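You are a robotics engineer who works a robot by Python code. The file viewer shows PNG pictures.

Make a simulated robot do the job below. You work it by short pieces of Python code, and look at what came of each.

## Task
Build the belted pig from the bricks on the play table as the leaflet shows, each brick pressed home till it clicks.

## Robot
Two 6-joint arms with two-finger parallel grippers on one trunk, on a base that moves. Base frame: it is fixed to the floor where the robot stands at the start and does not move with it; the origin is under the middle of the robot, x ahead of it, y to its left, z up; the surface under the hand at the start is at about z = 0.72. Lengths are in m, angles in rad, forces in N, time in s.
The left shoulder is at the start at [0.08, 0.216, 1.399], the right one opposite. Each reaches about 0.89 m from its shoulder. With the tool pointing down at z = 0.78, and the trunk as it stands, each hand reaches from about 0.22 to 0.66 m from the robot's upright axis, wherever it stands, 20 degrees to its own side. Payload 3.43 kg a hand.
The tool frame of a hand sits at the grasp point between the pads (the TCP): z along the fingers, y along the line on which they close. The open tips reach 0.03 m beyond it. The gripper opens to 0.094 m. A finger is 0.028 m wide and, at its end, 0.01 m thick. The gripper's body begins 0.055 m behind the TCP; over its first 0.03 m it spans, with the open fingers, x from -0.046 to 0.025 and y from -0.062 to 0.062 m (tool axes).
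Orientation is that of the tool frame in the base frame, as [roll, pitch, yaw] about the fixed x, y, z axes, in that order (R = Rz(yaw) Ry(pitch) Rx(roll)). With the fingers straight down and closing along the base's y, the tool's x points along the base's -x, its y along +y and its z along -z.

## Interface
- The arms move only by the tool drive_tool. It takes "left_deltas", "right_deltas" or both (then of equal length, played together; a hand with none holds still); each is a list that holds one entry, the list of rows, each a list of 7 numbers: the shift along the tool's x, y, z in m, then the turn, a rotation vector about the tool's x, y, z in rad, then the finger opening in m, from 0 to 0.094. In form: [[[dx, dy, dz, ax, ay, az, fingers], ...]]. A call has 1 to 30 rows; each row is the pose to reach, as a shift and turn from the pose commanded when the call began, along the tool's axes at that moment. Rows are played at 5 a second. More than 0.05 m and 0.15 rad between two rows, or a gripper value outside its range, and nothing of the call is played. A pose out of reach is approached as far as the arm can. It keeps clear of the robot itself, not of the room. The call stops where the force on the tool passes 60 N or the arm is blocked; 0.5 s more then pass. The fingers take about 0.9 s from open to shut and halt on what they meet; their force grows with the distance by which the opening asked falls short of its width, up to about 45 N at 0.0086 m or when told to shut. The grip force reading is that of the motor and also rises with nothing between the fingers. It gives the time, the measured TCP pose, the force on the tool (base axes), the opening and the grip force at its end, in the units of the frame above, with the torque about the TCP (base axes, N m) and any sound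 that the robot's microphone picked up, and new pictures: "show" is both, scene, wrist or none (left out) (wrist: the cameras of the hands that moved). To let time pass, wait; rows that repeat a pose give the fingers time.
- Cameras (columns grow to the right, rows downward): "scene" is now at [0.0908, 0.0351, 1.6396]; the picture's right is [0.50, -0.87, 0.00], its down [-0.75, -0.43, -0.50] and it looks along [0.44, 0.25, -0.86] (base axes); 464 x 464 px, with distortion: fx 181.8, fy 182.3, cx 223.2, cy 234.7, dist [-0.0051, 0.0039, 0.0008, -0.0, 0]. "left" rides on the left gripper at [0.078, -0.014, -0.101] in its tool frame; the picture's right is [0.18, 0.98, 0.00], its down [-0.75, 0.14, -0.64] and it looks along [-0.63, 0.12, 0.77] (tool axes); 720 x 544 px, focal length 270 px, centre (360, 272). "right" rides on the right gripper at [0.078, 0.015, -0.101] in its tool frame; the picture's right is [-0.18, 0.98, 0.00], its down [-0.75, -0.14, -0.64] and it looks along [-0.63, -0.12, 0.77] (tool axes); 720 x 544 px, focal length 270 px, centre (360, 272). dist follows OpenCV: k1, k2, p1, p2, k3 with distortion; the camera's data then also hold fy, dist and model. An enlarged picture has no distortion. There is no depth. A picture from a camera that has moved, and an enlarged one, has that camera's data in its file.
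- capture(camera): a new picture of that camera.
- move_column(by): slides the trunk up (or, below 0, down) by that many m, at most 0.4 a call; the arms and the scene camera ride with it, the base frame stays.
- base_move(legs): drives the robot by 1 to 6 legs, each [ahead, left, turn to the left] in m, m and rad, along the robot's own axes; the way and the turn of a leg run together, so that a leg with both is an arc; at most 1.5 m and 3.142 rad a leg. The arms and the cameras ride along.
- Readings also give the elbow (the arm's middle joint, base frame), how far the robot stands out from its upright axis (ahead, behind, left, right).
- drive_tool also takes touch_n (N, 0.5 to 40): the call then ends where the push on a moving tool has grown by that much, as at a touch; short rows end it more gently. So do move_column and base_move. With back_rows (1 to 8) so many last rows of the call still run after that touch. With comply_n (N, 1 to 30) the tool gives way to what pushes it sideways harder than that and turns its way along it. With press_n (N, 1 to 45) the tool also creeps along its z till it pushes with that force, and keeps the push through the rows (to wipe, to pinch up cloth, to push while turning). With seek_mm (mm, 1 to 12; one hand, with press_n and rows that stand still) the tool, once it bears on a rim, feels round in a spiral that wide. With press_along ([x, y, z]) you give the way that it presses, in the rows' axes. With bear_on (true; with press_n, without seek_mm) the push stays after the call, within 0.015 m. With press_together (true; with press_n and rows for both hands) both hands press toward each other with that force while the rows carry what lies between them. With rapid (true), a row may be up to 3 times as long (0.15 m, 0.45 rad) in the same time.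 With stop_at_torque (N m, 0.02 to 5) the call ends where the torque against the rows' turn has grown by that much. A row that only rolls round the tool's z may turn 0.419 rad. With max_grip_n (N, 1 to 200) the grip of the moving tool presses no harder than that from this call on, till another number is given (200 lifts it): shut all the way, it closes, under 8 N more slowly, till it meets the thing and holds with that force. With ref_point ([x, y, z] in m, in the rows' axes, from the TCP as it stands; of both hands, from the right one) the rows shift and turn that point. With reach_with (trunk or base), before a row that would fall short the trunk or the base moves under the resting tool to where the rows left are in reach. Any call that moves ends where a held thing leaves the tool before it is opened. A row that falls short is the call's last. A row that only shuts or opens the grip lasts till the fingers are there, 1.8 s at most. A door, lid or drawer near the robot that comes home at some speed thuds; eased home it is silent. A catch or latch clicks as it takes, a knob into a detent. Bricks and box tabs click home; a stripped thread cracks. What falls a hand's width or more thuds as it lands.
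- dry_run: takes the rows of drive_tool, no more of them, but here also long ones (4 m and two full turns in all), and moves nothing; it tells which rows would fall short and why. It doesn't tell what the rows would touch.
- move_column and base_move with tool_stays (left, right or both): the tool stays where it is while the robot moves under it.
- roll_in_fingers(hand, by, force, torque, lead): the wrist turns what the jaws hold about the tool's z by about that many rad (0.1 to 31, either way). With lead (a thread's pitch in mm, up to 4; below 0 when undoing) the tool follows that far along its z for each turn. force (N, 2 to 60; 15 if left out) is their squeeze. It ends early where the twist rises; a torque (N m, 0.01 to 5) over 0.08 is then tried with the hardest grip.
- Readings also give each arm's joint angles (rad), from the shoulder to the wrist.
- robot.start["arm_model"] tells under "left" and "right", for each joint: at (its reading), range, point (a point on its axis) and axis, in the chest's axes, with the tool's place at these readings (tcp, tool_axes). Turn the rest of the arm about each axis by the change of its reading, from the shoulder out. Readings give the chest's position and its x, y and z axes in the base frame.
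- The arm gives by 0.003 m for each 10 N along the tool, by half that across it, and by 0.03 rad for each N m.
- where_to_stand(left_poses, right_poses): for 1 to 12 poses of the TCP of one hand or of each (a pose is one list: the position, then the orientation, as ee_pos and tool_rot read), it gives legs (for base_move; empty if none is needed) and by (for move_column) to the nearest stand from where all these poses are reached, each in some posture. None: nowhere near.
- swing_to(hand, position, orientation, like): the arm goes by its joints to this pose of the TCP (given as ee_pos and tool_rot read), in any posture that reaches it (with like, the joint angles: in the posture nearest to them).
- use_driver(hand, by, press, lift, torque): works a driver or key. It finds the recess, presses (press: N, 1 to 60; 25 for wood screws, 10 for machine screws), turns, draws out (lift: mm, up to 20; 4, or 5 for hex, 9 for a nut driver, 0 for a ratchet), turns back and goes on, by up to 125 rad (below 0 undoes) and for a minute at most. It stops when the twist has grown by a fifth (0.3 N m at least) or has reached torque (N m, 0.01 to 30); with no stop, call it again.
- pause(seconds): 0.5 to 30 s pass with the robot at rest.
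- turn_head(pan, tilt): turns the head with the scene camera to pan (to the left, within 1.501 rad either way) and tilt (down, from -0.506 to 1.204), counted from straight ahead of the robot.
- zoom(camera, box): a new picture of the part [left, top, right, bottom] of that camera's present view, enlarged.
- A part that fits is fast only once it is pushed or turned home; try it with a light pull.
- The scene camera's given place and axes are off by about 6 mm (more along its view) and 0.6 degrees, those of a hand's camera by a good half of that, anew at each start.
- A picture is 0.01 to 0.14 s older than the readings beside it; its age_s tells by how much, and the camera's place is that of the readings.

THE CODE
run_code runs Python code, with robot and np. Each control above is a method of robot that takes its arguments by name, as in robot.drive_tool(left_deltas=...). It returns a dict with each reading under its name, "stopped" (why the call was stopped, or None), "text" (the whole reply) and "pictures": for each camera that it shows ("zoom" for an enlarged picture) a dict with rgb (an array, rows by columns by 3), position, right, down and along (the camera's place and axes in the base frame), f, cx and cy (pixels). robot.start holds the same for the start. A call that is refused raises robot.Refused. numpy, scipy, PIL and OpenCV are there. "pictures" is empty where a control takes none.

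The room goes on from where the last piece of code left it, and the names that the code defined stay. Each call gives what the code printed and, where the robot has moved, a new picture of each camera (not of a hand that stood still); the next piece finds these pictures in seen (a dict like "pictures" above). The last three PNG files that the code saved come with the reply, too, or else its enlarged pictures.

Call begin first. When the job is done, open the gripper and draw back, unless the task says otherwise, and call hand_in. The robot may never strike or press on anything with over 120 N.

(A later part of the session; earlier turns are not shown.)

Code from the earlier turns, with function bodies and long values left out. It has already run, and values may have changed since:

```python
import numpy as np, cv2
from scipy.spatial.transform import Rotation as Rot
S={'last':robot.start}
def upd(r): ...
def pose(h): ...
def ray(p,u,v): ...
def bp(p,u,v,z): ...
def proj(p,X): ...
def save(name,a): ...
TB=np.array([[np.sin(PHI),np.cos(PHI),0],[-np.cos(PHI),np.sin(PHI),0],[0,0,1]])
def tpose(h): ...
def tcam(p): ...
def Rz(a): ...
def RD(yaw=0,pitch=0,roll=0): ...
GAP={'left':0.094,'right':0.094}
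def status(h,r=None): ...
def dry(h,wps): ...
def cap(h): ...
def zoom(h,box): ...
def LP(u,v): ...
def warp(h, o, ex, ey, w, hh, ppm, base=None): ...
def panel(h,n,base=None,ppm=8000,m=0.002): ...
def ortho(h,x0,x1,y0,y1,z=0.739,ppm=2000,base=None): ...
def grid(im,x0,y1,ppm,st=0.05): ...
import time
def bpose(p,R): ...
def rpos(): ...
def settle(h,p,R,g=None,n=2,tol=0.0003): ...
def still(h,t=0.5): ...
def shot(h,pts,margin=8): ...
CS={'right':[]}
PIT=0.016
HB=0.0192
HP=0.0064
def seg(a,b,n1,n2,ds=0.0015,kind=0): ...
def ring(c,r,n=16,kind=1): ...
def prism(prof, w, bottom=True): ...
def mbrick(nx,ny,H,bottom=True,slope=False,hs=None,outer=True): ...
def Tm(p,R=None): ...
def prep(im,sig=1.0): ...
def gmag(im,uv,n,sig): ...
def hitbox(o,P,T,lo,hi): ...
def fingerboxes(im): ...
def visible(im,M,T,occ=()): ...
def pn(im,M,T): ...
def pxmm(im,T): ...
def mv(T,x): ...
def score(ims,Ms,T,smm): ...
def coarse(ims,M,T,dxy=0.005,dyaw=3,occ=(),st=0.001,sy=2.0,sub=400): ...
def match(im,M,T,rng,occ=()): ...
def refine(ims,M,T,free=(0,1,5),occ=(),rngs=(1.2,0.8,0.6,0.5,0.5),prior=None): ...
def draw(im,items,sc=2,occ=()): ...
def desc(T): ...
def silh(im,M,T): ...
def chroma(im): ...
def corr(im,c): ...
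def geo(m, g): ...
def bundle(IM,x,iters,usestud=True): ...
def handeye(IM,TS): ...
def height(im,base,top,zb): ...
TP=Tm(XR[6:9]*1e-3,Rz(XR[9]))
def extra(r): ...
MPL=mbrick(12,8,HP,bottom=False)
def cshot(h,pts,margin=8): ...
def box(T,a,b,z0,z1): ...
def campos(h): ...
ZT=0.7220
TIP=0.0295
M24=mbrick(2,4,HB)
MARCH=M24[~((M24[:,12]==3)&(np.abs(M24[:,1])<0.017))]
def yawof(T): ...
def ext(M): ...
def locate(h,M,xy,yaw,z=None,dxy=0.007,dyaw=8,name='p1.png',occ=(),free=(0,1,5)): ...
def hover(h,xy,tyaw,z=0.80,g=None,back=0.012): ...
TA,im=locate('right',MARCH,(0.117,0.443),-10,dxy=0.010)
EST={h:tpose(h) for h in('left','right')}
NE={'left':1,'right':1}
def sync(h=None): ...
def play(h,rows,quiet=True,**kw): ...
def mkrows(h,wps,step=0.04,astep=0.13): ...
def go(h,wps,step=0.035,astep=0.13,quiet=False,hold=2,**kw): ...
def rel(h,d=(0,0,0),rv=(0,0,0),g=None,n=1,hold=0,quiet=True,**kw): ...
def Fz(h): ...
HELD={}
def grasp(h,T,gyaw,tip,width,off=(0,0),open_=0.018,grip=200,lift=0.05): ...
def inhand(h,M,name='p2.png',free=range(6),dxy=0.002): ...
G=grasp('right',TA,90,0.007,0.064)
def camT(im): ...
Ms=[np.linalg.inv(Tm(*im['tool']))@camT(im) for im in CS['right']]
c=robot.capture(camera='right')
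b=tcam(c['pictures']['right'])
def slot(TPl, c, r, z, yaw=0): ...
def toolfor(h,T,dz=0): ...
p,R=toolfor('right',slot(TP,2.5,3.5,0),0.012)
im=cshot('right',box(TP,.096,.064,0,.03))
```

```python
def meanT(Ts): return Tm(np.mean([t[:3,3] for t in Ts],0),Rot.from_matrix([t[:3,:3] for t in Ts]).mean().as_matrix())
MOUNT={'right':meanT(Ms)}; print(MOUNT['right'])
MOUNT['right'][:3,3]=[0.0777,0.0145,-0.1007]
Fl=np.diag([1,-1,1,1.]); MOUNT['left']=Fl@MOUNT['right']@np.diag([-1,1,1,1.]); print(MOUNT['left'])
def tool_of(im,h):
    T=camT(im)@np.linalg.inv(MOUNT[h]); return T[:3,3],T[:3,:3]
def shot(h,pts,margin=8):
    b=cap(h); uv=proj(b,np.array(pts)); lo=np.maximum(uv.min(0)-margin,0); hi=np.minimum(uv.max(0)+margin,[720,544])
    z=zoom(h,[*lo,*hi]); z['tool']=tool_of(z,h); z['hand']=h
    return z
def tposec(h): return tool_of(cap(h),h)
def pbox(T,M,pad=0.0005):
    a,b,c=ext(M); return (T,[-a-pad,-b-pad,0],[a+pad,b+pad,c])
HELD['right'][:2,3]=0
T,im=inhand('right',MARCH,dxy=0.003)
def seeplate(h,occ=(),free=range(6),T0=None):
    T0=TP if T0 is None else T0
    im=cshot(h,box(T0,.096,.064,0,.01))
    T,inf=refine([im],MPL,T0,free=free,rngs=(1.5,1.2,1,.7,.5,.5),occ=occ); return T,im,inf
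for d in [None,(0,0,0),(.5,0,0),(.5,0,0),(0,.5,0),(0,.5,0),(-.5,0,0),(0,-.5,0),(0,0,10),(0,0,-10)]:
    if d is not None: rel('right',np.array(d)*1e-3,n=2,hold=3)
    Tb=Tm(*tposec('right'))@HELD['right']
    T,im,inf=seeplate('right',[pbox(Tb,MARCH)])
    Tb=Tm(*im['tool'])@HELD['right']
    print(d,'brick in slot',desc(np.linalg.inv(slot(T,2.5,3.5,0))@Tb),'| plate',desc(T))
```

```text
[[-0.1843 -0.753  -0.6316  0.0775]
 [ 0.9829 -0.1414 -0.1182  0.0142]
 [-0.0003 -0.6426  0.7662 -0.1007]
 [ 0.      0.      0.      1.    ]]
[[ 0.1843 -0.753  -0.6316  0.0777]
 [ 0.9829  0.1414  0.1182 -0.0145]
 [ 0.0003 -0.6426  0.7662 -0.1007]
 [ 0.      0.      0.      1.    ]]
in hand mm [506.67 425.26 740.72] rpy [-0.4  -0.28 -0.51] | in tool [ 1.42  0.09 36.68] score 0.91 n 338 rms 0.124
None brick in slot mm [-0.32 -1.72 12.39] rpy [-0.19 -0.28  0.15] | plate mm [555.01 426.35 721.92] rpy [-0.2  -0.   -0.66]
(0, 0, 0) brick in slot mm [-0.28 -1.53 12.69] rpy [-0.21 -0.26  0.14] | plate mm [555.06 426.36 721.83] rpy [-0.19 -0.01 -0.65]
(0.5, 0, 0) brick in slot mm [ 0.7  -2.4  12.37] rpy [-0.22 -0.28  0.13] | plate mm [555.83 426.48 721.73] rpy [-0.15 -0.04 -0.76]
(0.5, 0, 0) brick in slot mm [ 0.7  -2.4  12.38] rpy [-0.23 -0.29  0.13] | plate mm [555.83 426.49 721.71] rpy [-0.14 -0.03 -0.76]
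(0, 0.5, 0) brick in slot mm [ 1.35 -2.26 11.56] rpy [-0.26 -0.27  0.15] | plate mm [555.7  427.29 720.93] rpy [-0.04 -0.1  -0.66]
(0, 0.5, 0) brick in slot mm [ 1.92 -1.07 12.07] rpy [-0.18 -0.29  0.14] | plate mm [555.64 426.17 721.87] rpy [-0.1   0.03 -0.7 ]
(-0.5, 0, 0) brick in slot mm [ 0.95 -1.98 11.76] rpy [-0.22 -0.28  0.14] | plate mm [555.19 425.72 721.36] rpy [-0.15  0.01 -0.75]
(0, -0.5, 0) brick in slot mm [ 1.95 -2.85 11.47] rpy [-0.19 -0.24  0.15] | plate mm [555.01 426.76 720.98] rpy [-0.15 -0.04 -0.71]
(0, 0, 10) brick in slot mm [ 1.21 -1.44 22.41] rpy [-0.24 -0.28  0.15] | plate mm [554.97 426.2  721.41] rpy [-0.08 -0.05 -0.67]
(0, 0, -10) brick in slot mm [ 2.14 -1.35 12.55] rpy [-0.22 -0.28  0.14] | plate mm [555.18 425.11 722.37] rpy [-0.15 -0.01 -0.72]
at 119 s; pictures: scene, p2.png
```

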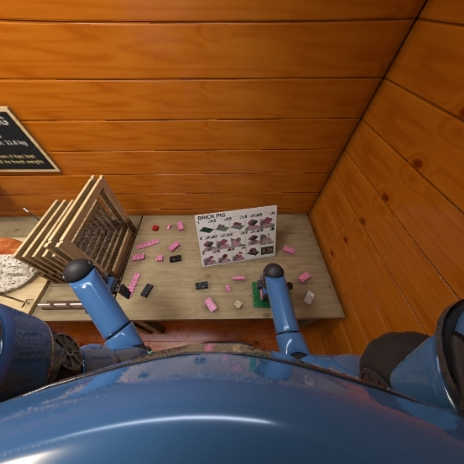

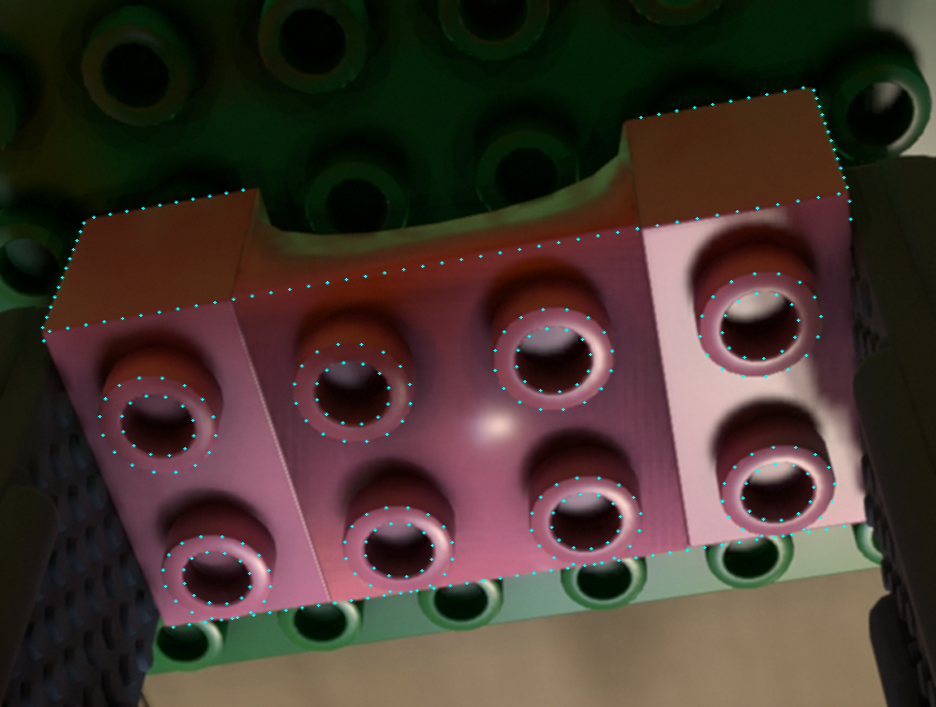

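```python
BUILT=[]  # (name, model, (c,r,z,yaw))
def occs(Tpl): return [pbox(slot(Tpl,*s),M) for _,M,s in BUILT]
def measure(h,M,s,refit=False,name=None):
    global TP
    if refit: inhand(h,M,name=None,dxy=0.001)
    Tb=Tm(*tposec(h))@HELD[h]
    T,im,inf=seeplate(h,[pbox(Tb,M)]+occs(TP))
    Tb=Tm(*im['tool'])@HELD[h]; E=np.linalg.inv(slot(T,*s))@Tb
    if name: save(name,draw(im,[(MPL,T)],occ=[pbox(Tb,M)]+occs(T)))
    return E,T,Tb,inf
def align(h,M,s,dz,tol=0.0004,it=6,bias=(0,0)):
    for i in range(it+1):
        E,T,Tb,inf=measure(h,M,s)
        W=slot(T,*s);W[:3,3]+=[bias[0],bias[1],dz]
        d=W[:3,3]-Tb[:3,3];rv=Rot.from_matrix(W[:3,:3]@Tb[:3,:3].T).as_rotvec()
        print('  off',desc(E),'n',inf['n'],'plate',np.round(T[:3,3]*1e3,1),round(yawof(T),2))
        if i==it or (np.abs(d[:2]).max()<tol and abs(d[2])<0.001 and abs(rv[2])<0.006 and np.abs(rv[:2]).max()<0.012): break
        k=1 if (i==0 or np.abs(d).max()>0.0015) else 0.7
        rel(h,d*k,rv*(np.abs(rv)>0.003),n=max(2,int(np.abs(d).max()/0.004)+1),hold=3)
    return E
sA=(2.5,3.5,0,0)
align('right',MARCH,sA,0.007)
r=rel('right',(0,0,-0.009),n=12,touch_n=5,quiet=False)
E,T,Tb,inf=measure('right',MARCH,sA,refit=True);print(desc(E))
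```

```text
off mm [ 2.14 -1.36 12.55] rpy [-0.22 -0.28  0.14] n 1158 plate [555.2 425.1 722.4] -0.73
  off mm [-0.05  0.43  7.63] rpy [-0.83  0.4   0.43] n 712 plate [555.6 427.5 720.5] -1.08
  off mm [-0.04  0.55  5.8 ] rpy [ 1.1  -0.26 -0.36] n 1135 plate [555.5 425.8 720.7] -0.73
  off mm [-0.15 -1.38  6.95] rpy [0.09 0.22 0.14] n 1141 plate [555.6 427.4 721.8] -0.87
  off mm [-0.66 -0.53  8.14] rpy [ 0.1  -0.29  0.12] n 1136 plate [555.4 426.8 720.6] -0.76
  off mm [0.18 0.59 6.85] rpy [0.07 0.2  0.12] n 1124 plate [555.4 426.8 721.2] -0.74
  off mm [ 0.19 -0.41  6.49] rpy [0.01 0.19 0.13] n 1153 plate [556.2 426.6 723.3] -0.71
right p=[0.5055 0.428  0.7674] yaw/pitch/roll=89.13,0.34,0.03 F=[-0.4513  0.9145  0.5   ] gap=0.0625 grip=45.1 q=[-0.056, -0.077, 0.0, 1.571, 0.005, -1.496, -1.501] stopped in row 9 (right hand): the force on the tool changed by as much as was asked; the commanded pose now lies on the row's line, as far along as the tool got
in hand mm [505.85 426.34 732.17] rpy [-0.06  0.35 -0.59] | in tool [ 1.39  0.08 36.72] score 0.88 n 338 rms 0.119
mm [-1.55  0.21  3.79] rpy [-0.52  0.37  0.03]
at 128 s; pictures: scene, right, 273_zoom.png, 276_zoom.png, 279_zoom.png
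```

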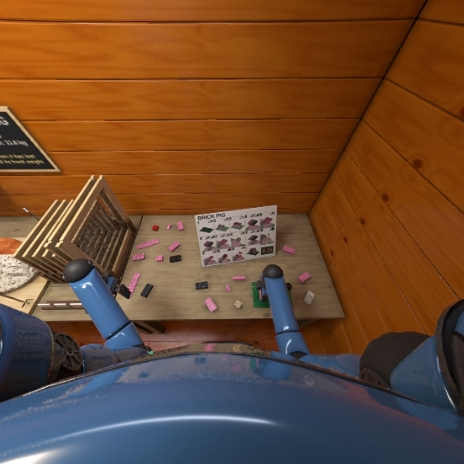

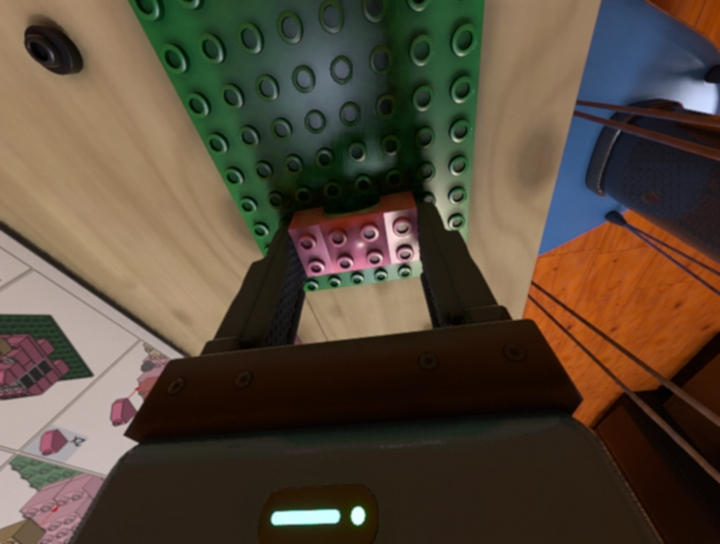

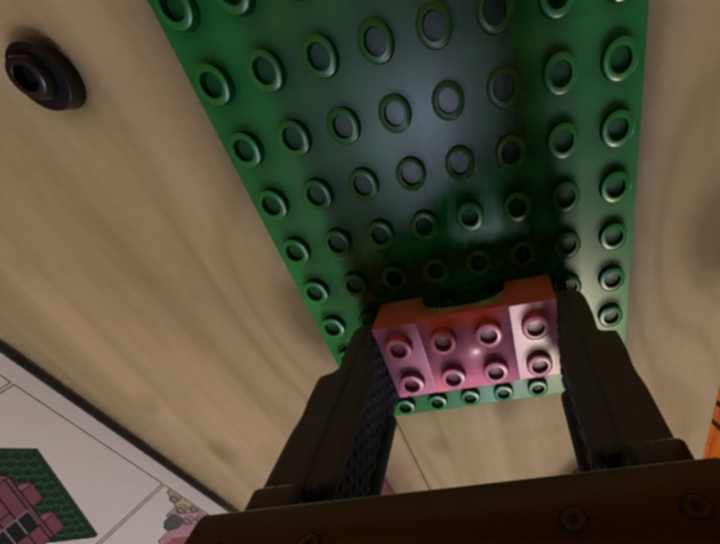

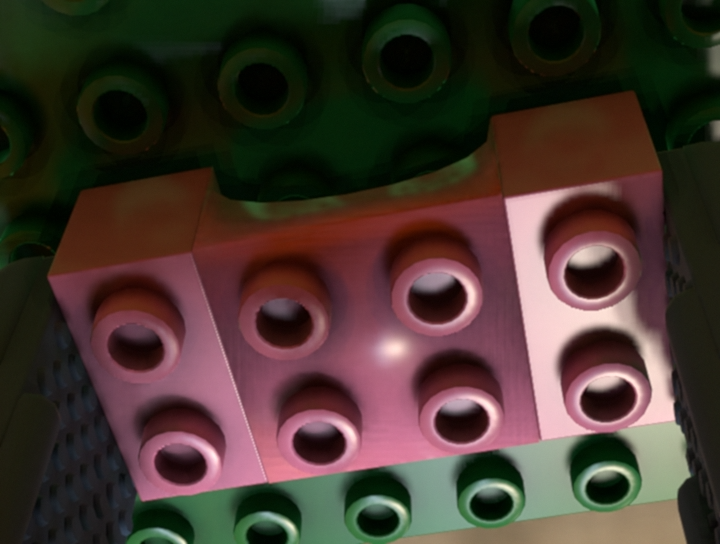

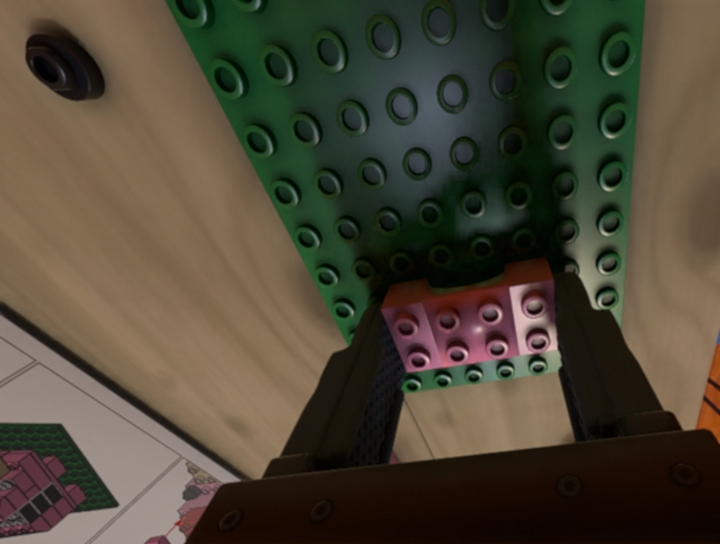

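```python
def seeplate(h,occ=(),free=range(6),T0=None,dxy=0.002):
    T0=TP if T0 is None else T0
    im=cshot(h,box(T0,.096,.064,0,.01))
    best=None
    for dz in (-0.0012,0,0.0012):
        T,s=coarse([im],MPL,mv(T0,[0,0,dz,0,0,0]),dxy=dxy,dyaw=0,occ=occ,st=0.0005 if dxy<=0.002 else 0.001,sub=300)
        if best is None or s>best[0]: best=(s,T)
    T,inf=refine([im],MPL,best[1],free=(0,1,2,5),rngs=(1,.8,.6),occ=occ)
    T,inf=refine([im],MPL,T,free=free,rngs=(.6,.5,.5,.4),occ=occ); return T,im,inf
t=time.time()
E,T,Tb,inf=measure('right',MARCH,sA,name='p1.png');print(desc(E),desc(T),inf['n'],inf['rms'],time.time()-t)
```

```text
mm [ 0.01 -0.05  3.34] rpy [ 0.13  0.32 -0.02] mm [553.83 425.89 722.39] rpy [-0.2   0.03 -0.57] 1150 0.12415047899898901 4.281739711761475
at 128 s; pictures: p1.png
```

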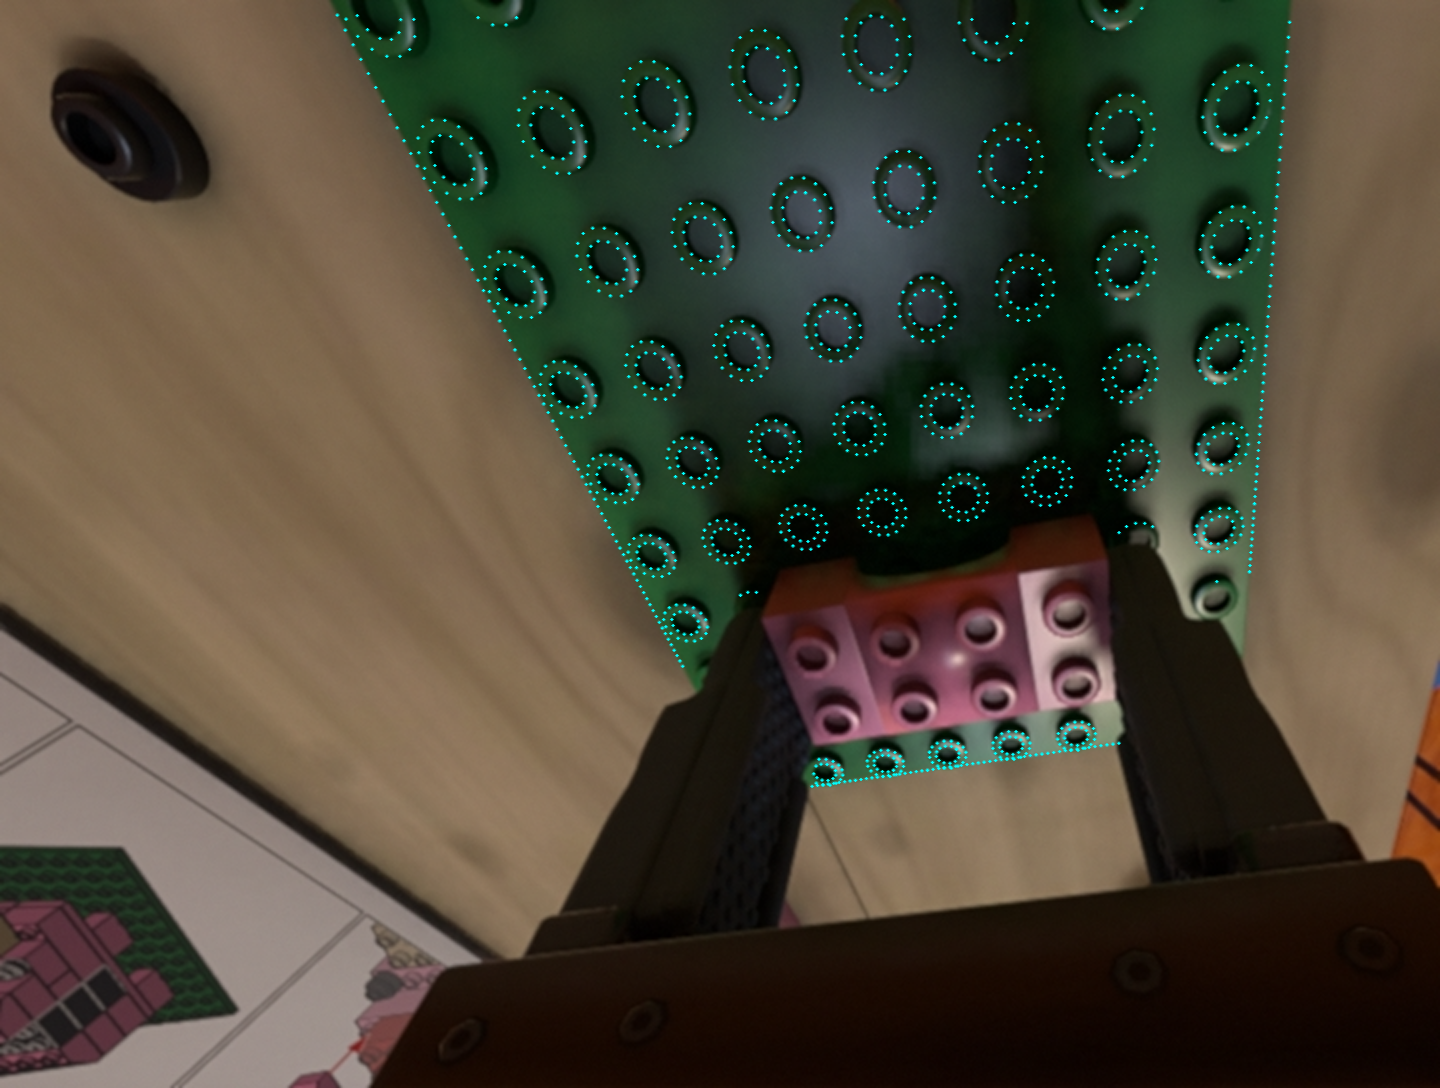

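```python
r=rel('right',n=1,hold=9,press_n=20,quiet=False); print(r['text'])
E,T,Tb,inf=measure('right',MARCH,sA,refit=True);print(desc(E),desc(T)); save('p1.png',cap('right')['rgb'])
```

```text
right p=[0.5044 0.4289 0.7647] yaw/pitch/roll=89.13,0.23,0.03 F=[-1.5665 -4.3596 20.6   ] gap=0.0625 grip=45.1 q=[-0.054, -0.07, 0.0, 1.55, 0.005, -1.484, -1.503] heard: click
clock: 130.3
left_ee_pos: [0.1201, 0.3629, 0.9329]
left_tool_rot: [-3.141, 0.003, -2.225]
left_wrist_force: [0.5, -0.2, -0.8]
left_mean force: [-0.2, 0.08, -0.1]
left_moment: [-0.01, -0.01, 0.01]
left_finger_gap: 0.0941
left_grasp_force: 0.2
left_joint angles: [0.707, -0.014, 0.0, 2.026, 0.0, -2.011, -0.705]
left_elbow: [0.1381, 0.0562, 1.0377]
right_ee_pos: [0.6613, 0.0323, 0.7647]
right_tool_rot: [3.141, 0.004, -0.671]
right_wrist_force: [-3.9, -2.5, 20.6]
right_mean force: [-3.02, -1.69, 16.51]
right_moment: [-0.14, 0.08, -0.02]
right_finger_gap: 0.0625
right_grasp_force: 45.1
right_joint angles: [-0.054, -0.07, 0.0, 1.55, 0.005, -1.484, -1.503]
right_elbow: [0.4852, -0.2254, 1.0369]
right joints allow a turn about the tool's z of: [4.363, -1.396]
trunk travel left (down, up): [-0.73, 0.11]
robot x, y, heading: [0.2608, -0.1689, 0.914]
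stands out: [0.451, 0.399, 0.496, 0.375]
chest position: [0.2565, -0.1698, 1.3993]
chest axes: [[0.6106, 0.7919, 0.0018], [-0.7919, 0.6106, -0.0009], [-0.0019, -0.0009, 1.0]]
head pan, tilt: [0.0, 0.948]
heard: click
stops so far: 1
in hand mm [506.9  427.47 728.25] rpy [-0.03  0.27 -0.61] | in tool [ 1.37  0.09 36.76] score 0.92 n 339 rms 0.129
mm [ 0.   -0.    0.29] rpy [ 0.09  0.18 -0.  ] mm [554.88 426.95 721.48] rpy [-0.12  0.09 -0.61]
at 130 s; pictures: scene, p1.png
```

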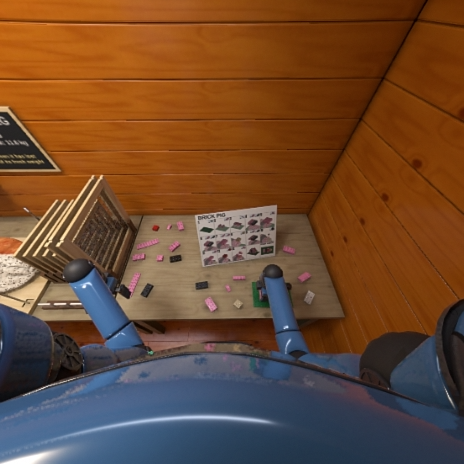

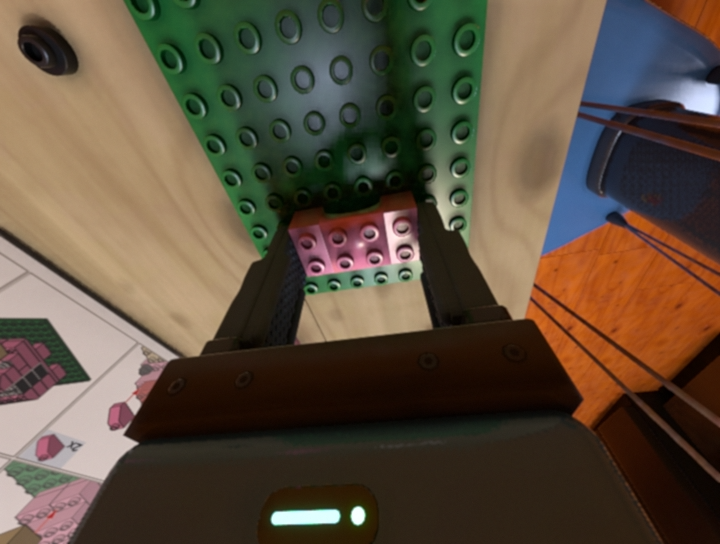

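```python
still('right'); print(status('right'))
def release(h,g,up=0.05):
    rel(h,g=g,hold=2,quiet=False); rel(h,(0,0,0.01),n=2); rel(h,(0,0,up-0.01),n=2,hold=1,quiet=False)
release('right',0.078)
BUILT.append(('arch1',MARCH,sA))
def check(h,M,s,name='p1.png'):
    T,im,inf=seeplate(h,occs(TP))
    Tb,im2=locate(h,M,slot(T,*s)[:2,3],yawof(slot(T,*s)),z=slot(T,*s)[2,3],dxy=0.002,dyaw=0,free=range(6),name=name,occ=[pbox(slot(T,*q),m,-0.0003) for _,m,q in BUILT if q!=s])
    E=np.linalg.inv(slot(T,*s))@Tb; print('CHECK',desc(E),'| plate',desc(T)); return E,T
E,T=check('right',MARCH,sA)
```

```text
right p=[0.5044 0.4289 0.7647] yaw/pitch/roll=89.13,0.23,0.03 F=[-1.5848 -4.4998 19.3   ] gap=0.0625 grip=44.1 q=[-0.054, -0.07, 0.0, 1.55, 0.005, -1.484, -1.503]
right p=[0.506  0.4289 0.7645] yaw/pitch/roll=89.13,0.34,0.03 F=[-1.5547 -0.4391  0.1   ] gap=0.0782 grip=0.0 q=[-0.052, -0.07, 0.0, 1.553, 0.005, -1.485, -1.503] 
right p=[0.5056 0.4281 0.8069] yaw/pitch/roll=89.13,0.34,0.03 F=[-0.1464  0.5182  0.3   ] gap=0.0782 grip=0.1 q=[-0.056, -0.091, 0.0, 1.709, 0.005, -1.62, -1.499] 
located mm [506.76 429.95 728.17] rpy [ 0.17  0.53 -0.91] score 0.90 n 374 rms 0.151
CHECK mm [-0.28  0.47  2.32] rpy [ 0.58  0.85 -0.01] | plate mm [555.07 428.66 719.72] rpy [-0.41 -0.32 -0.89]
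at 135 s; pictures: scene, right, p1.png
```

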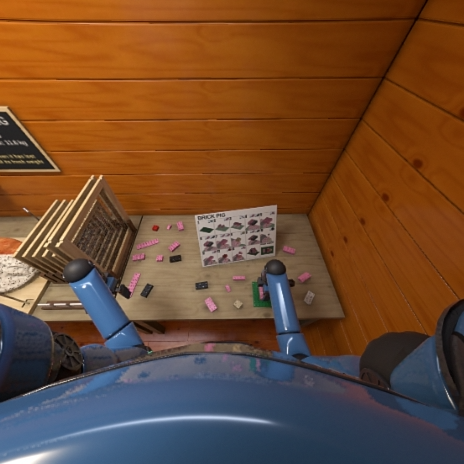

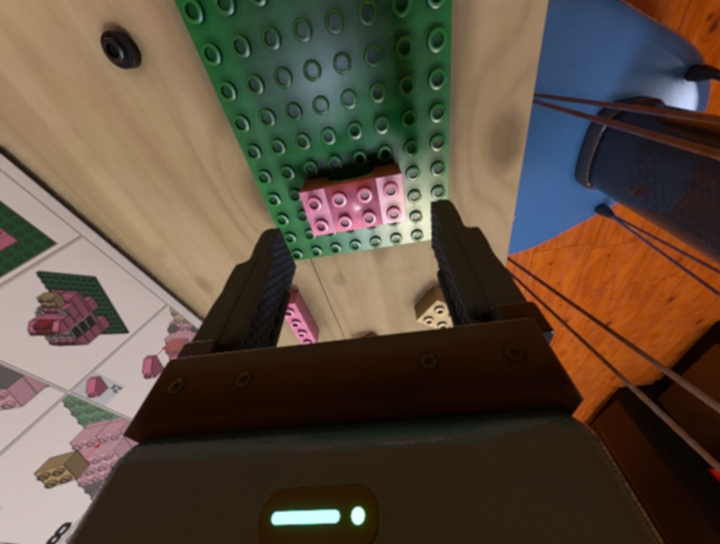

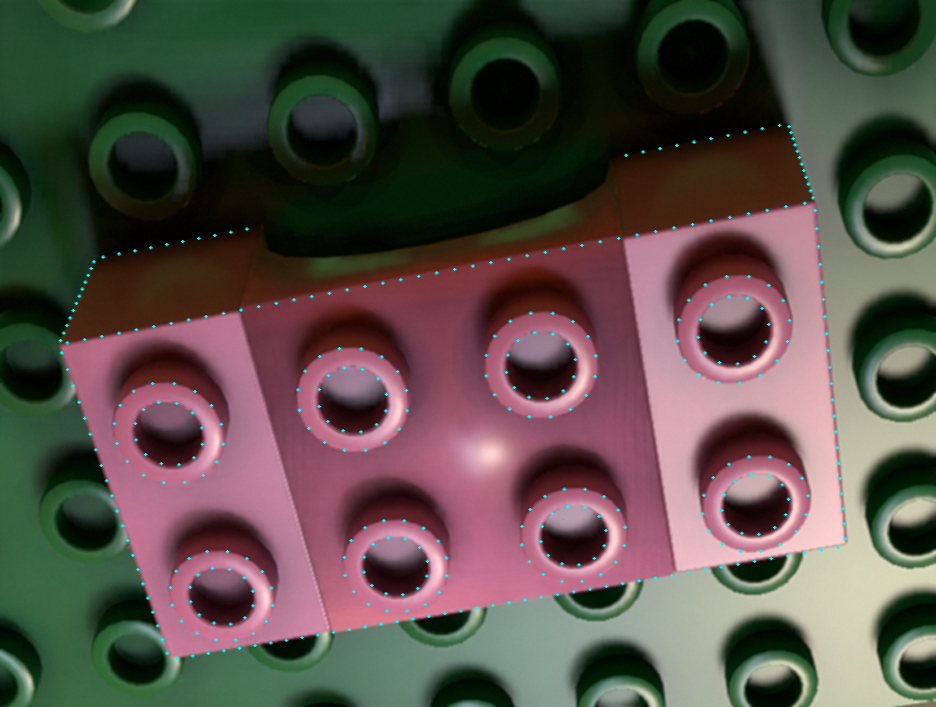

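```python
def flat(T): return Tm([T[0,3],T[1,3],ZP],Rz(yawof(T)))
ZP=0.7218
def updplate(h,dxy=0.006,name=None):
    global TP
    T,im,inf=seeplate(h,occs(TP),dxy=dxy); TP=flat(T)
    T,im,inf=seeplate(h,occs(TP),dxy=0.001); TP=flat(T)
    print('plate',desc(T),inf['n'],round(inf['rms'],3))
    if name: save(name,draw(im,[(MPL,T)]+[(M,slot(T,*s),(255,255,0)) for _,M,s in BUILT],occ=[pbox(slot(T,*q),m,-0.0005) for _,m,q in BUILT]))
    return T
updplate('right',name='p2.png')
E,T=check('right',MARCH,sA,name=None)
```

```text
plate mm [555.02 429.11 721.86] rpy [-0.14  0.01 -0.83] 1458 0.106
located mm [506.76 429.95 728.18] rpy [ 0.16  0.54 -0.91] score 0.94 n 372 rms 0.150
CHECK mm [-0.29  0.14 -0.09] rpy [ 0.32  0.53 -0.09] | plate mm [555.05 429.1  721.86] rpy [-0.15  0.01 -0.82]
at 135 s; pictures: p2.png
```

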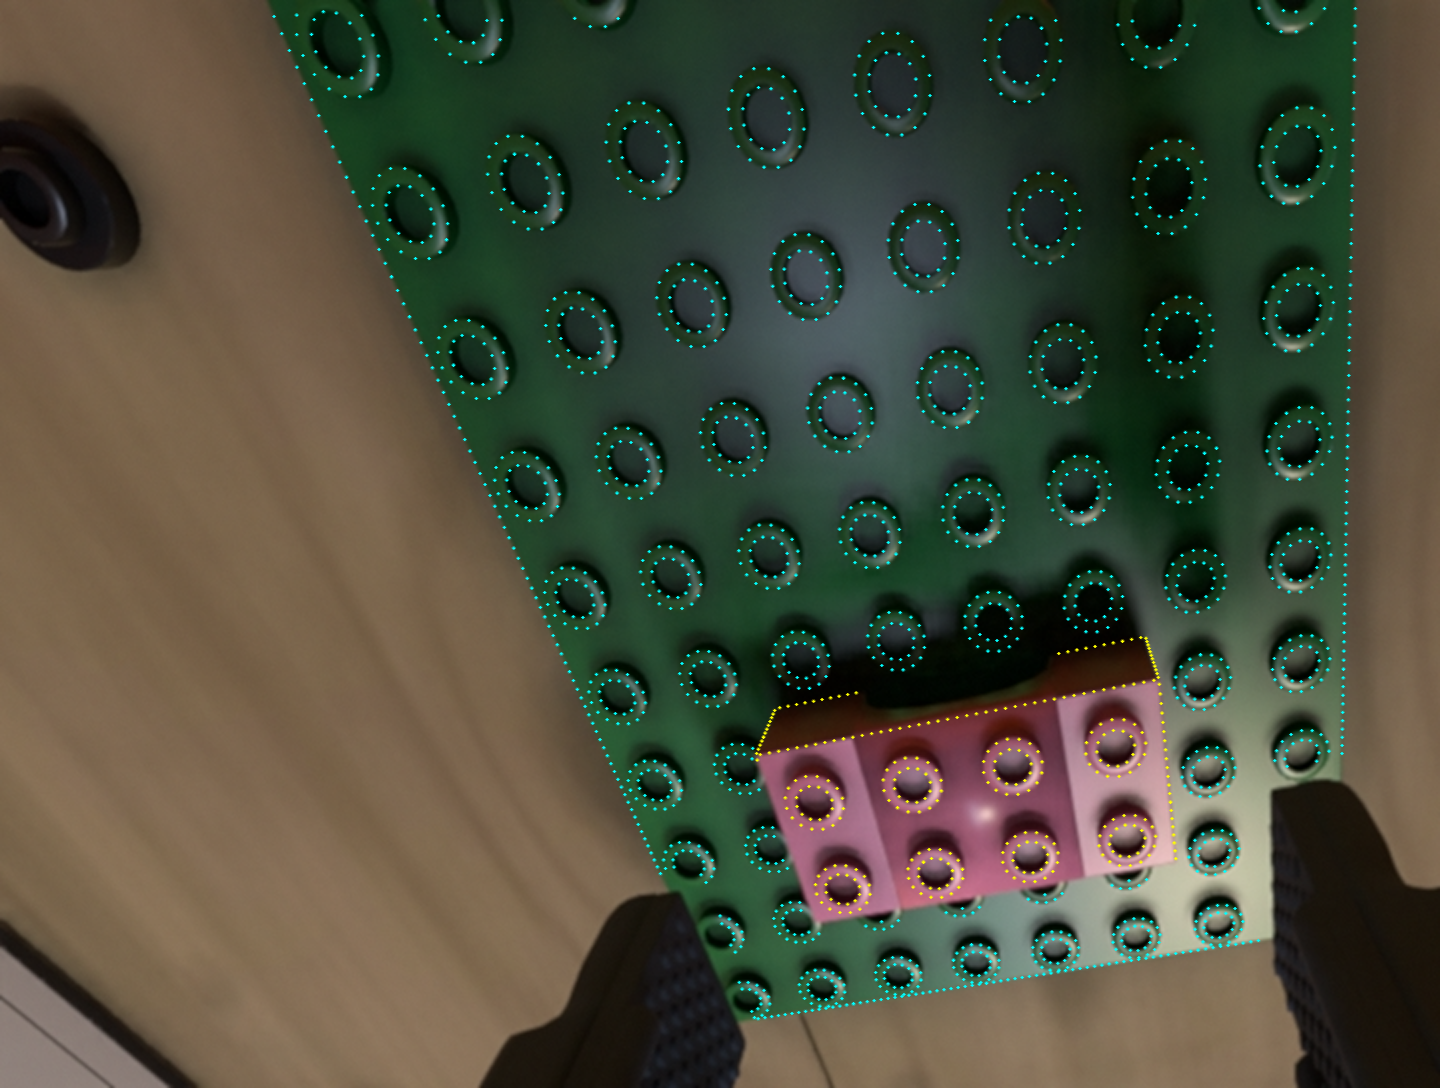

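```python
go('right',[([0.52,0.42,0.86],None),([0.62,0.36,0.89],RD(0,10),0.094)])
sync('left')
go('left',[([-0.05,0.38,0.91],RD(0,0)),([0.08,0.40,0.90],RD(0,0))])
def drive(X,Y,hd=0,**kw):
    x,y,a=rpos(); d=Rz(-a)@np.array([X-x,Y-y,0]); legs=[]
    if np.hypot(d[0],d[1])>0.004: legs.append([float(d[1]),float(-d[0]),0.])
    if abs(hd-a)>1.5: legs.append([0.,0.,float(np.radians(hd-a))])
    if not legs: return
    r=upd(robot.base_move(legs=legs,**kw)); upd(robot.pause(seconds=0.5)); sync(); print('base',rpos(),extra(r)); return r
def column(zc,**kw):
    by=zc-S['last']['chest position'][2]
    r=upd(robot.move_column(by=float(by),**kw)); upd(robot.pause(seconds=0.5)); sync(); print('chest',S['last']['chest position'][2],extra(r)); return r
drive(0.25,0.13); print(status('left')); print(status('right'))
```

```text
right p=[0.62   0.3593 0.8879] yaw/pitch/roll=-0.08,9.85,-0.15 F=[0.0183 0.1402 0.1   ] gap=0.0941 grip=0.0 q=[0.412, -0.316, 0.0, 2.15, 0.068, -1.676, -0.4] 
left p=[0.0836 0.3998 0.9015] yaw/pitch/roll=0.09,0.06,0.03 F=[ 0.4878 -0.6341  0.6   ] gap=0.0941 grip=0.1 q=[0.028, -0.152, 0.0, 2.065, -0.003, -1.911, -0.028] 
base [ 0.2492  0.1298 -0.1146] 
left p=[0.0253 0.5024 0.9013] yaw/pitch/roll=0.09,0.06,0.03 F=[ 0.2866 -0.5365 -0.2   ] gap=0.0941 grip=0.0 q=[0.03, -0.152, 0.0, 2.065, -0.002, -1.911, -0.028]
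right p=[0.5611 0.4635 0.8869] yaw/pitch/roll=0.03,9.91,-0.15 F=[-0.1402  0.0183  0.2   ] gap=0.0941 grip=0.0 q=[0.41, -0.316, 0.0, 2.149, 0.066, -1.676, -0.4]
at 143 s; pictures: scene, right, left
```

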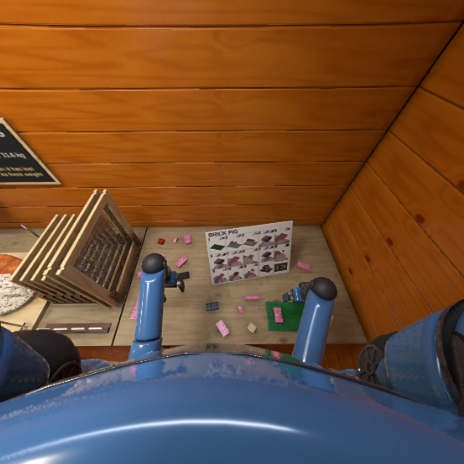

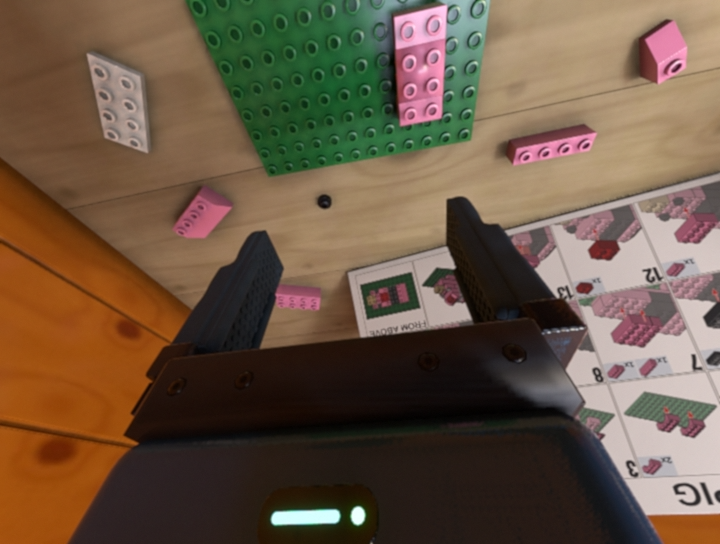

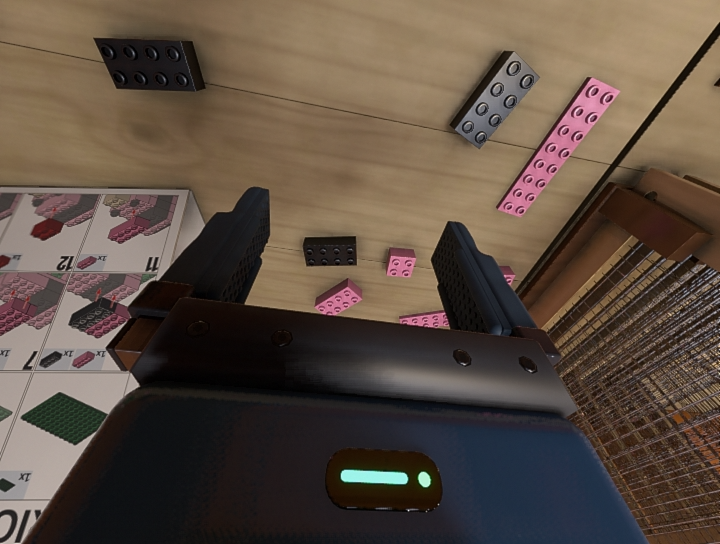

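```python
w=[([0.0,0.70,0.92],RD(-20,5)),([0.02,0.78,0.93],RD(-70,12))]
print(dry('left',w))
go('left',w)
pL1=cap('left')
z=zoom('left',[200,0,560,272]); save('p1.png',z['rgb'][::-1,::-1])
```

```text
every row is in reach
left p=[0.0205 0.78   0.9317] yaw/pitch/roll=-69.88,11.97,0.03 F=[ 0.6646 -0.3719  0.1   ] gap=0.0941 grip=0.1 q=[0.098, 0.614, 0.0, 1.098, 0.204, -1.658, -1.293]
at 146 s; pictures: scene, left, p1.png
```

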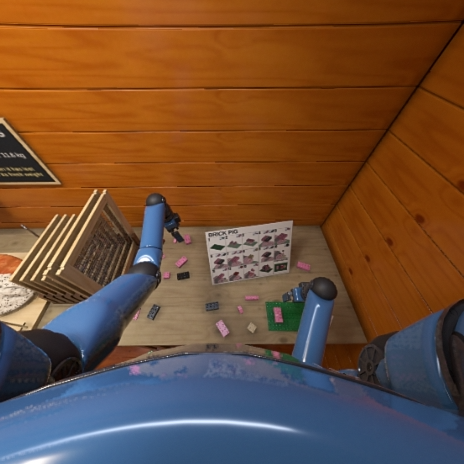

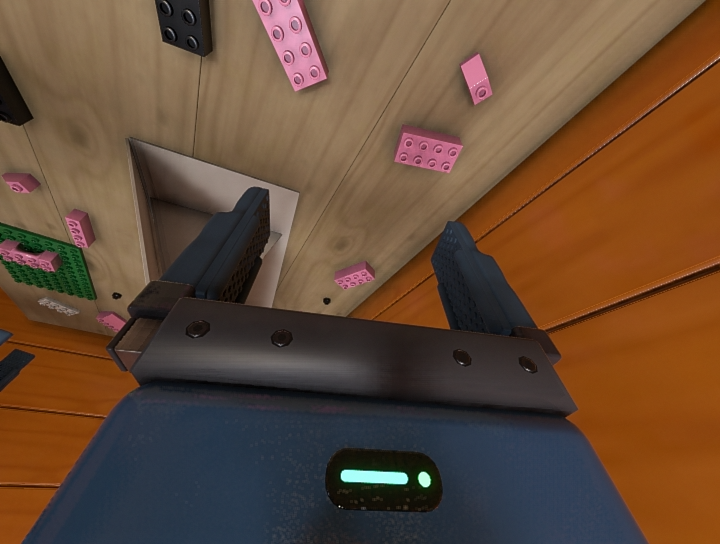

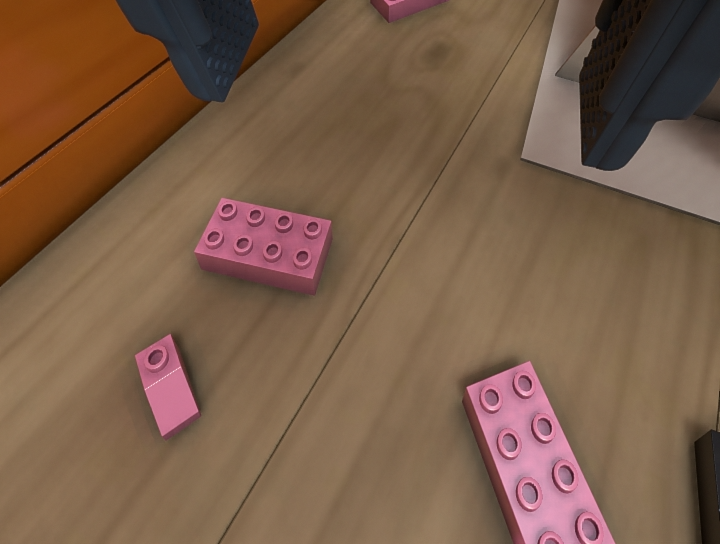

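```python
print(bp(pL1,355,275,.735),bp(pL1,327,301,.727),bp(pL1,299,194,.722),bp(pL1,129,138,.722),'back edge',bp(pL1,705,0,.722),bp(pL1,350,315,.722))
go('left',[([0.06,0.83,0.93],RD(-75,35))])
pL2=cap('left')
z=zoom('left',[240,100,440,250]); save('p1.png',z['rgb'][::-1,::-1]); zL2=z
```

```text
[0.256  0.8992 0.735 ] [0.3705 0.8991 0.727 ] [0.1617 0.7618 0.722 ] [0.1924 0.5745 0.722 ] back edge [-0.1616  0.9591  0.722 ] [0.4023 0.9688 0.722 ]
left p=[0.0583 0.8327 0.9273] yaw/pitch/roll=-75.38,34.84,0.26 F=[ 1.0609 -0.067  -0.5   ] gap=0.0941 grip=0.0 q=[0.15, 0.819, 0.0, 0.609, 0.616, -1.384, -1.566]
at 148 s; pictures: scene, left, p1.png
```

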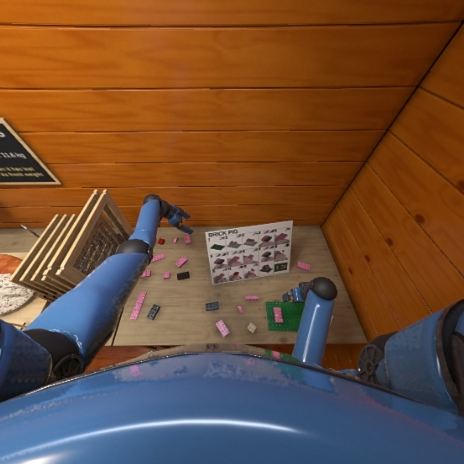

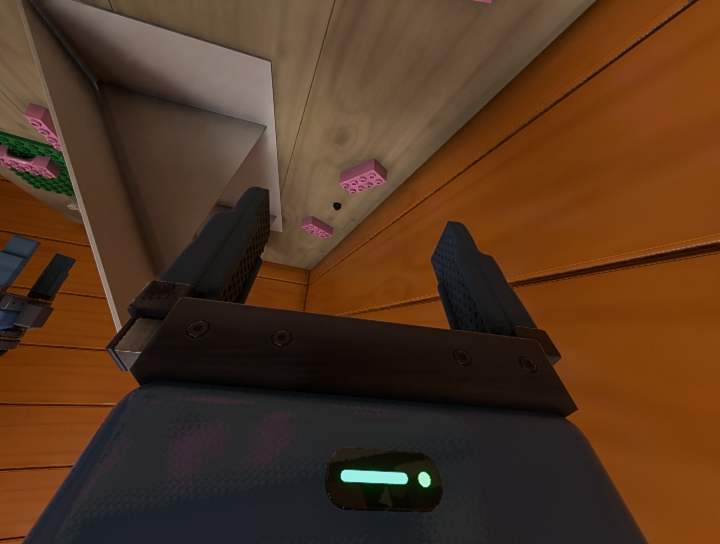

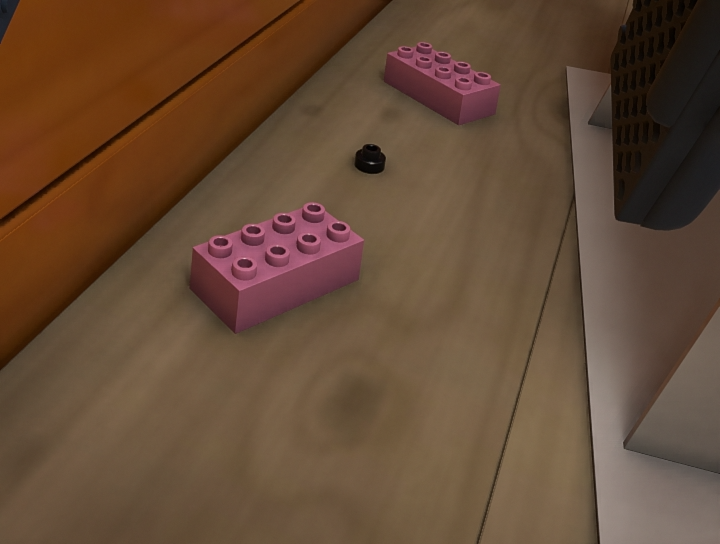

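```python
zz=zL2; H_,W_=zz['rgb'].shape[:2]
def fl(u,v): return (W_-u,H_-v)
for n,pts in dict(E=[(192,247),(235,290),(364,239)],F=[(387,52),(462,95),(501,84)]).items(): print(n,[bp(zz,*fl(*p),.7412)[:2] for p in pts])
print(bp(zz,*fl(370,160),.728), bp(zz,*fl(0,370),.722),bp(zz,*fl(390,2),.722), bp(zz,*fl(567,67),.722))
AM=robot.start['arm_model']
def fk(h,q):
    m=AM[h];T=np.eye(4);pts=[]
    for i in range(7):
        p=np.array(m['point'][i]);pts.append(T[:3,:3]@p+T[:3,3]);a=np.array(m['axis'][i])
        if i==2: continue
        R=Rot.from_rotvec(a/np.linalg.norm(a)*(q[i]-m['at'][i])).as_matrix();T=T@Tm(p-R@p,R)
    return np.array(pts),T@Tm(m['tcp'],np.array(m['tool_axes']).T)
def chestT(X,Y,hd,z): return Tm([X,Y,z],Rz(90+hd))
def chestnow():
    r=S['last'];return Tm(TB.T@np.array(r['chest position']),TB.T@np.array(r['chest axes']).T)
for h in('left','right'):
    P,T=fk(h,S['last'][h+'_joint angles']);C=chestnow();print((C@T)[:3,3],tpose(h)[0],(C@T)[:3,:3].round(2).tolist(),tpose(h)[1].round(2).tolist()); print(P@C[:3,:3].T+C[:3,3])
go('left',[([0.03,0.70,0.93],RD(-20,10)),([0.02,0.60,0.92],RD(70,15))])
```

```text
E [array([0.2386, 0.9313]), array([0.224 , 0.9054]), array([0.2803, 0.8753])]
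F [array([0.4722, 0.928 ]), array([0.4402, 0.8741]), array([0.4687, 0.8583])]
[0.3661 0.9006 0.728 ] [0.1681 0.9647 0.722 ] [0.6111 0.9682 0.722 ] [0.5688 0.832  0.722 ]
[0.0575 0.8328 0.9281] [0.0583 0.8327 0.9273] [[-0.79, -0.26, 0.55], [-0.21, 0.97, 0.15], [-0.57, 0.01, -0.82]] [[-0.79, -0.25, 0.55], [-0.21, 0.97, 0.15], [-0.57, 0.0, -0.82]]
[[ 0.0335  0.2087  1.5004]
 [ 0.0335  0.2088  1.3985]
 [ 0.0217  0.2874  1.3243]
 [-0.0096  0.4956  1.178 ]
 [-0.0237  0.5899  1.1269]
 [-0.0555  0.8013  1.0962]
 [-0.0169  0.812   1.0388]]
[0.5607 0.4619 0.887 ] [0.5613 0.4634 0.8869] [[0.0, -1.0, 0.0], [-0.99, -0.0, 0.17], [-0.17, -0.0, -0.99]] [[0.0, -1.0, 0.0], [-0.99, -0.0, 0.17], [-0.17, -0.0, -0.99]]
[[0.4648 0.2083 1.5004]
 [0.4649 0.2083 1.3985]
 [0.4512 0.1774 1.2952]
 [0.4338 0.1373 1.0425]
 [0.4768 0.2361 1.0331]
 [0.5603 0.4273 1.0891]
 [0.5604 0.4391 1.0201]]
left p=[0.0218 0.5999 0.9199] yaw/pitch/roll=69.82,14.84,0.21 F=[ 0.1402 -0.0183 -0.3   ] gap=0.0941 grip=0.0 q=[-0.096, 0.075, 0.0, 1.859, -0.264, -1.859, 1.232]
at 153 s; pictures: scene, left
```

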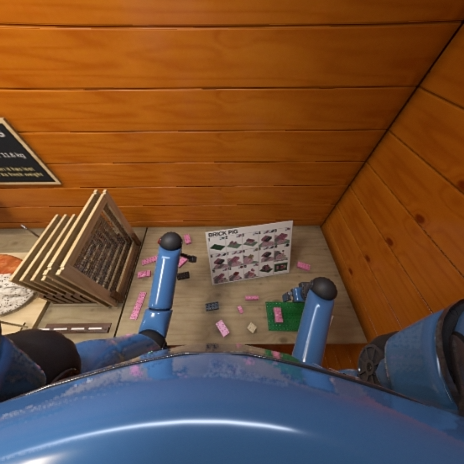

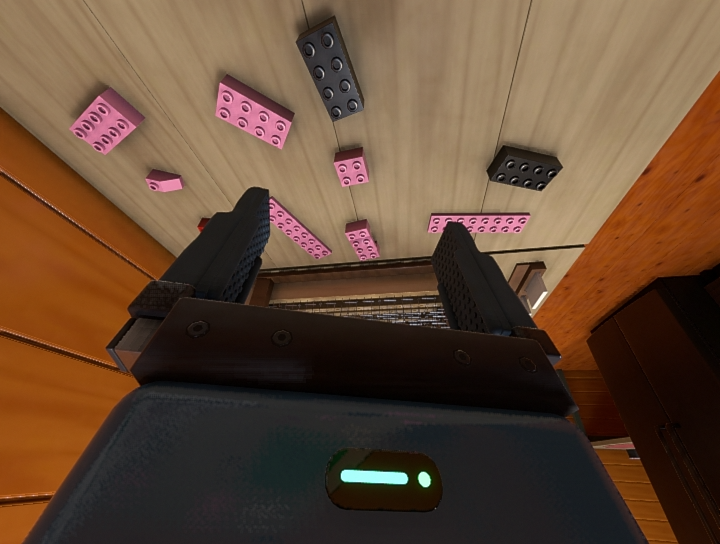

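```python
zs=zoom('scene',[0,170,170,340]); 
go('left',[([0.0,0.50,0.92],RD(25,35))])
pR=cap('left')
def marks(im,sc=1.5):
    a=cv2.resize(im['rgb'],None,fx=sc,fy=sc)
    for X,col in((-0.24,(0,255,0)),(-0.27,(0,255,255))):
        for seg_ in ([[X,0.49,.722],[X,0.49,1.1]],[[X,0.85,.722],[X,0.85,1.1]],[[X,0.49,1.1],[X,0.85,1.1]],[[X,0.49,.722],[X,0.85,.722]]):
            P=np.linspace(*np.array(seg_),20);ok=(P-im['position'])@im['along']>0.02
            for u,v in proj(im,P[ok])*sc: cv2.circle(a,(int(u),int(v)),2,col,-1)
    return a
save('p1.png',marks(zs,2)); save('p2.png',marks(pR)[::-1,::-1])
```

```text
left p=[0.0011 0.5027 0.9206] yaw/pitch/roll=24.90,35.01,0.26 F=[-1.0609  0.067   0.    ] gap=0.0941 grip=0.0 q=[-0.087, -0.471, 0.0, 2.251, -0.311, -1.25, 0.541]
at 155 s; pictures: scene, left, p1.png, p2.png
```

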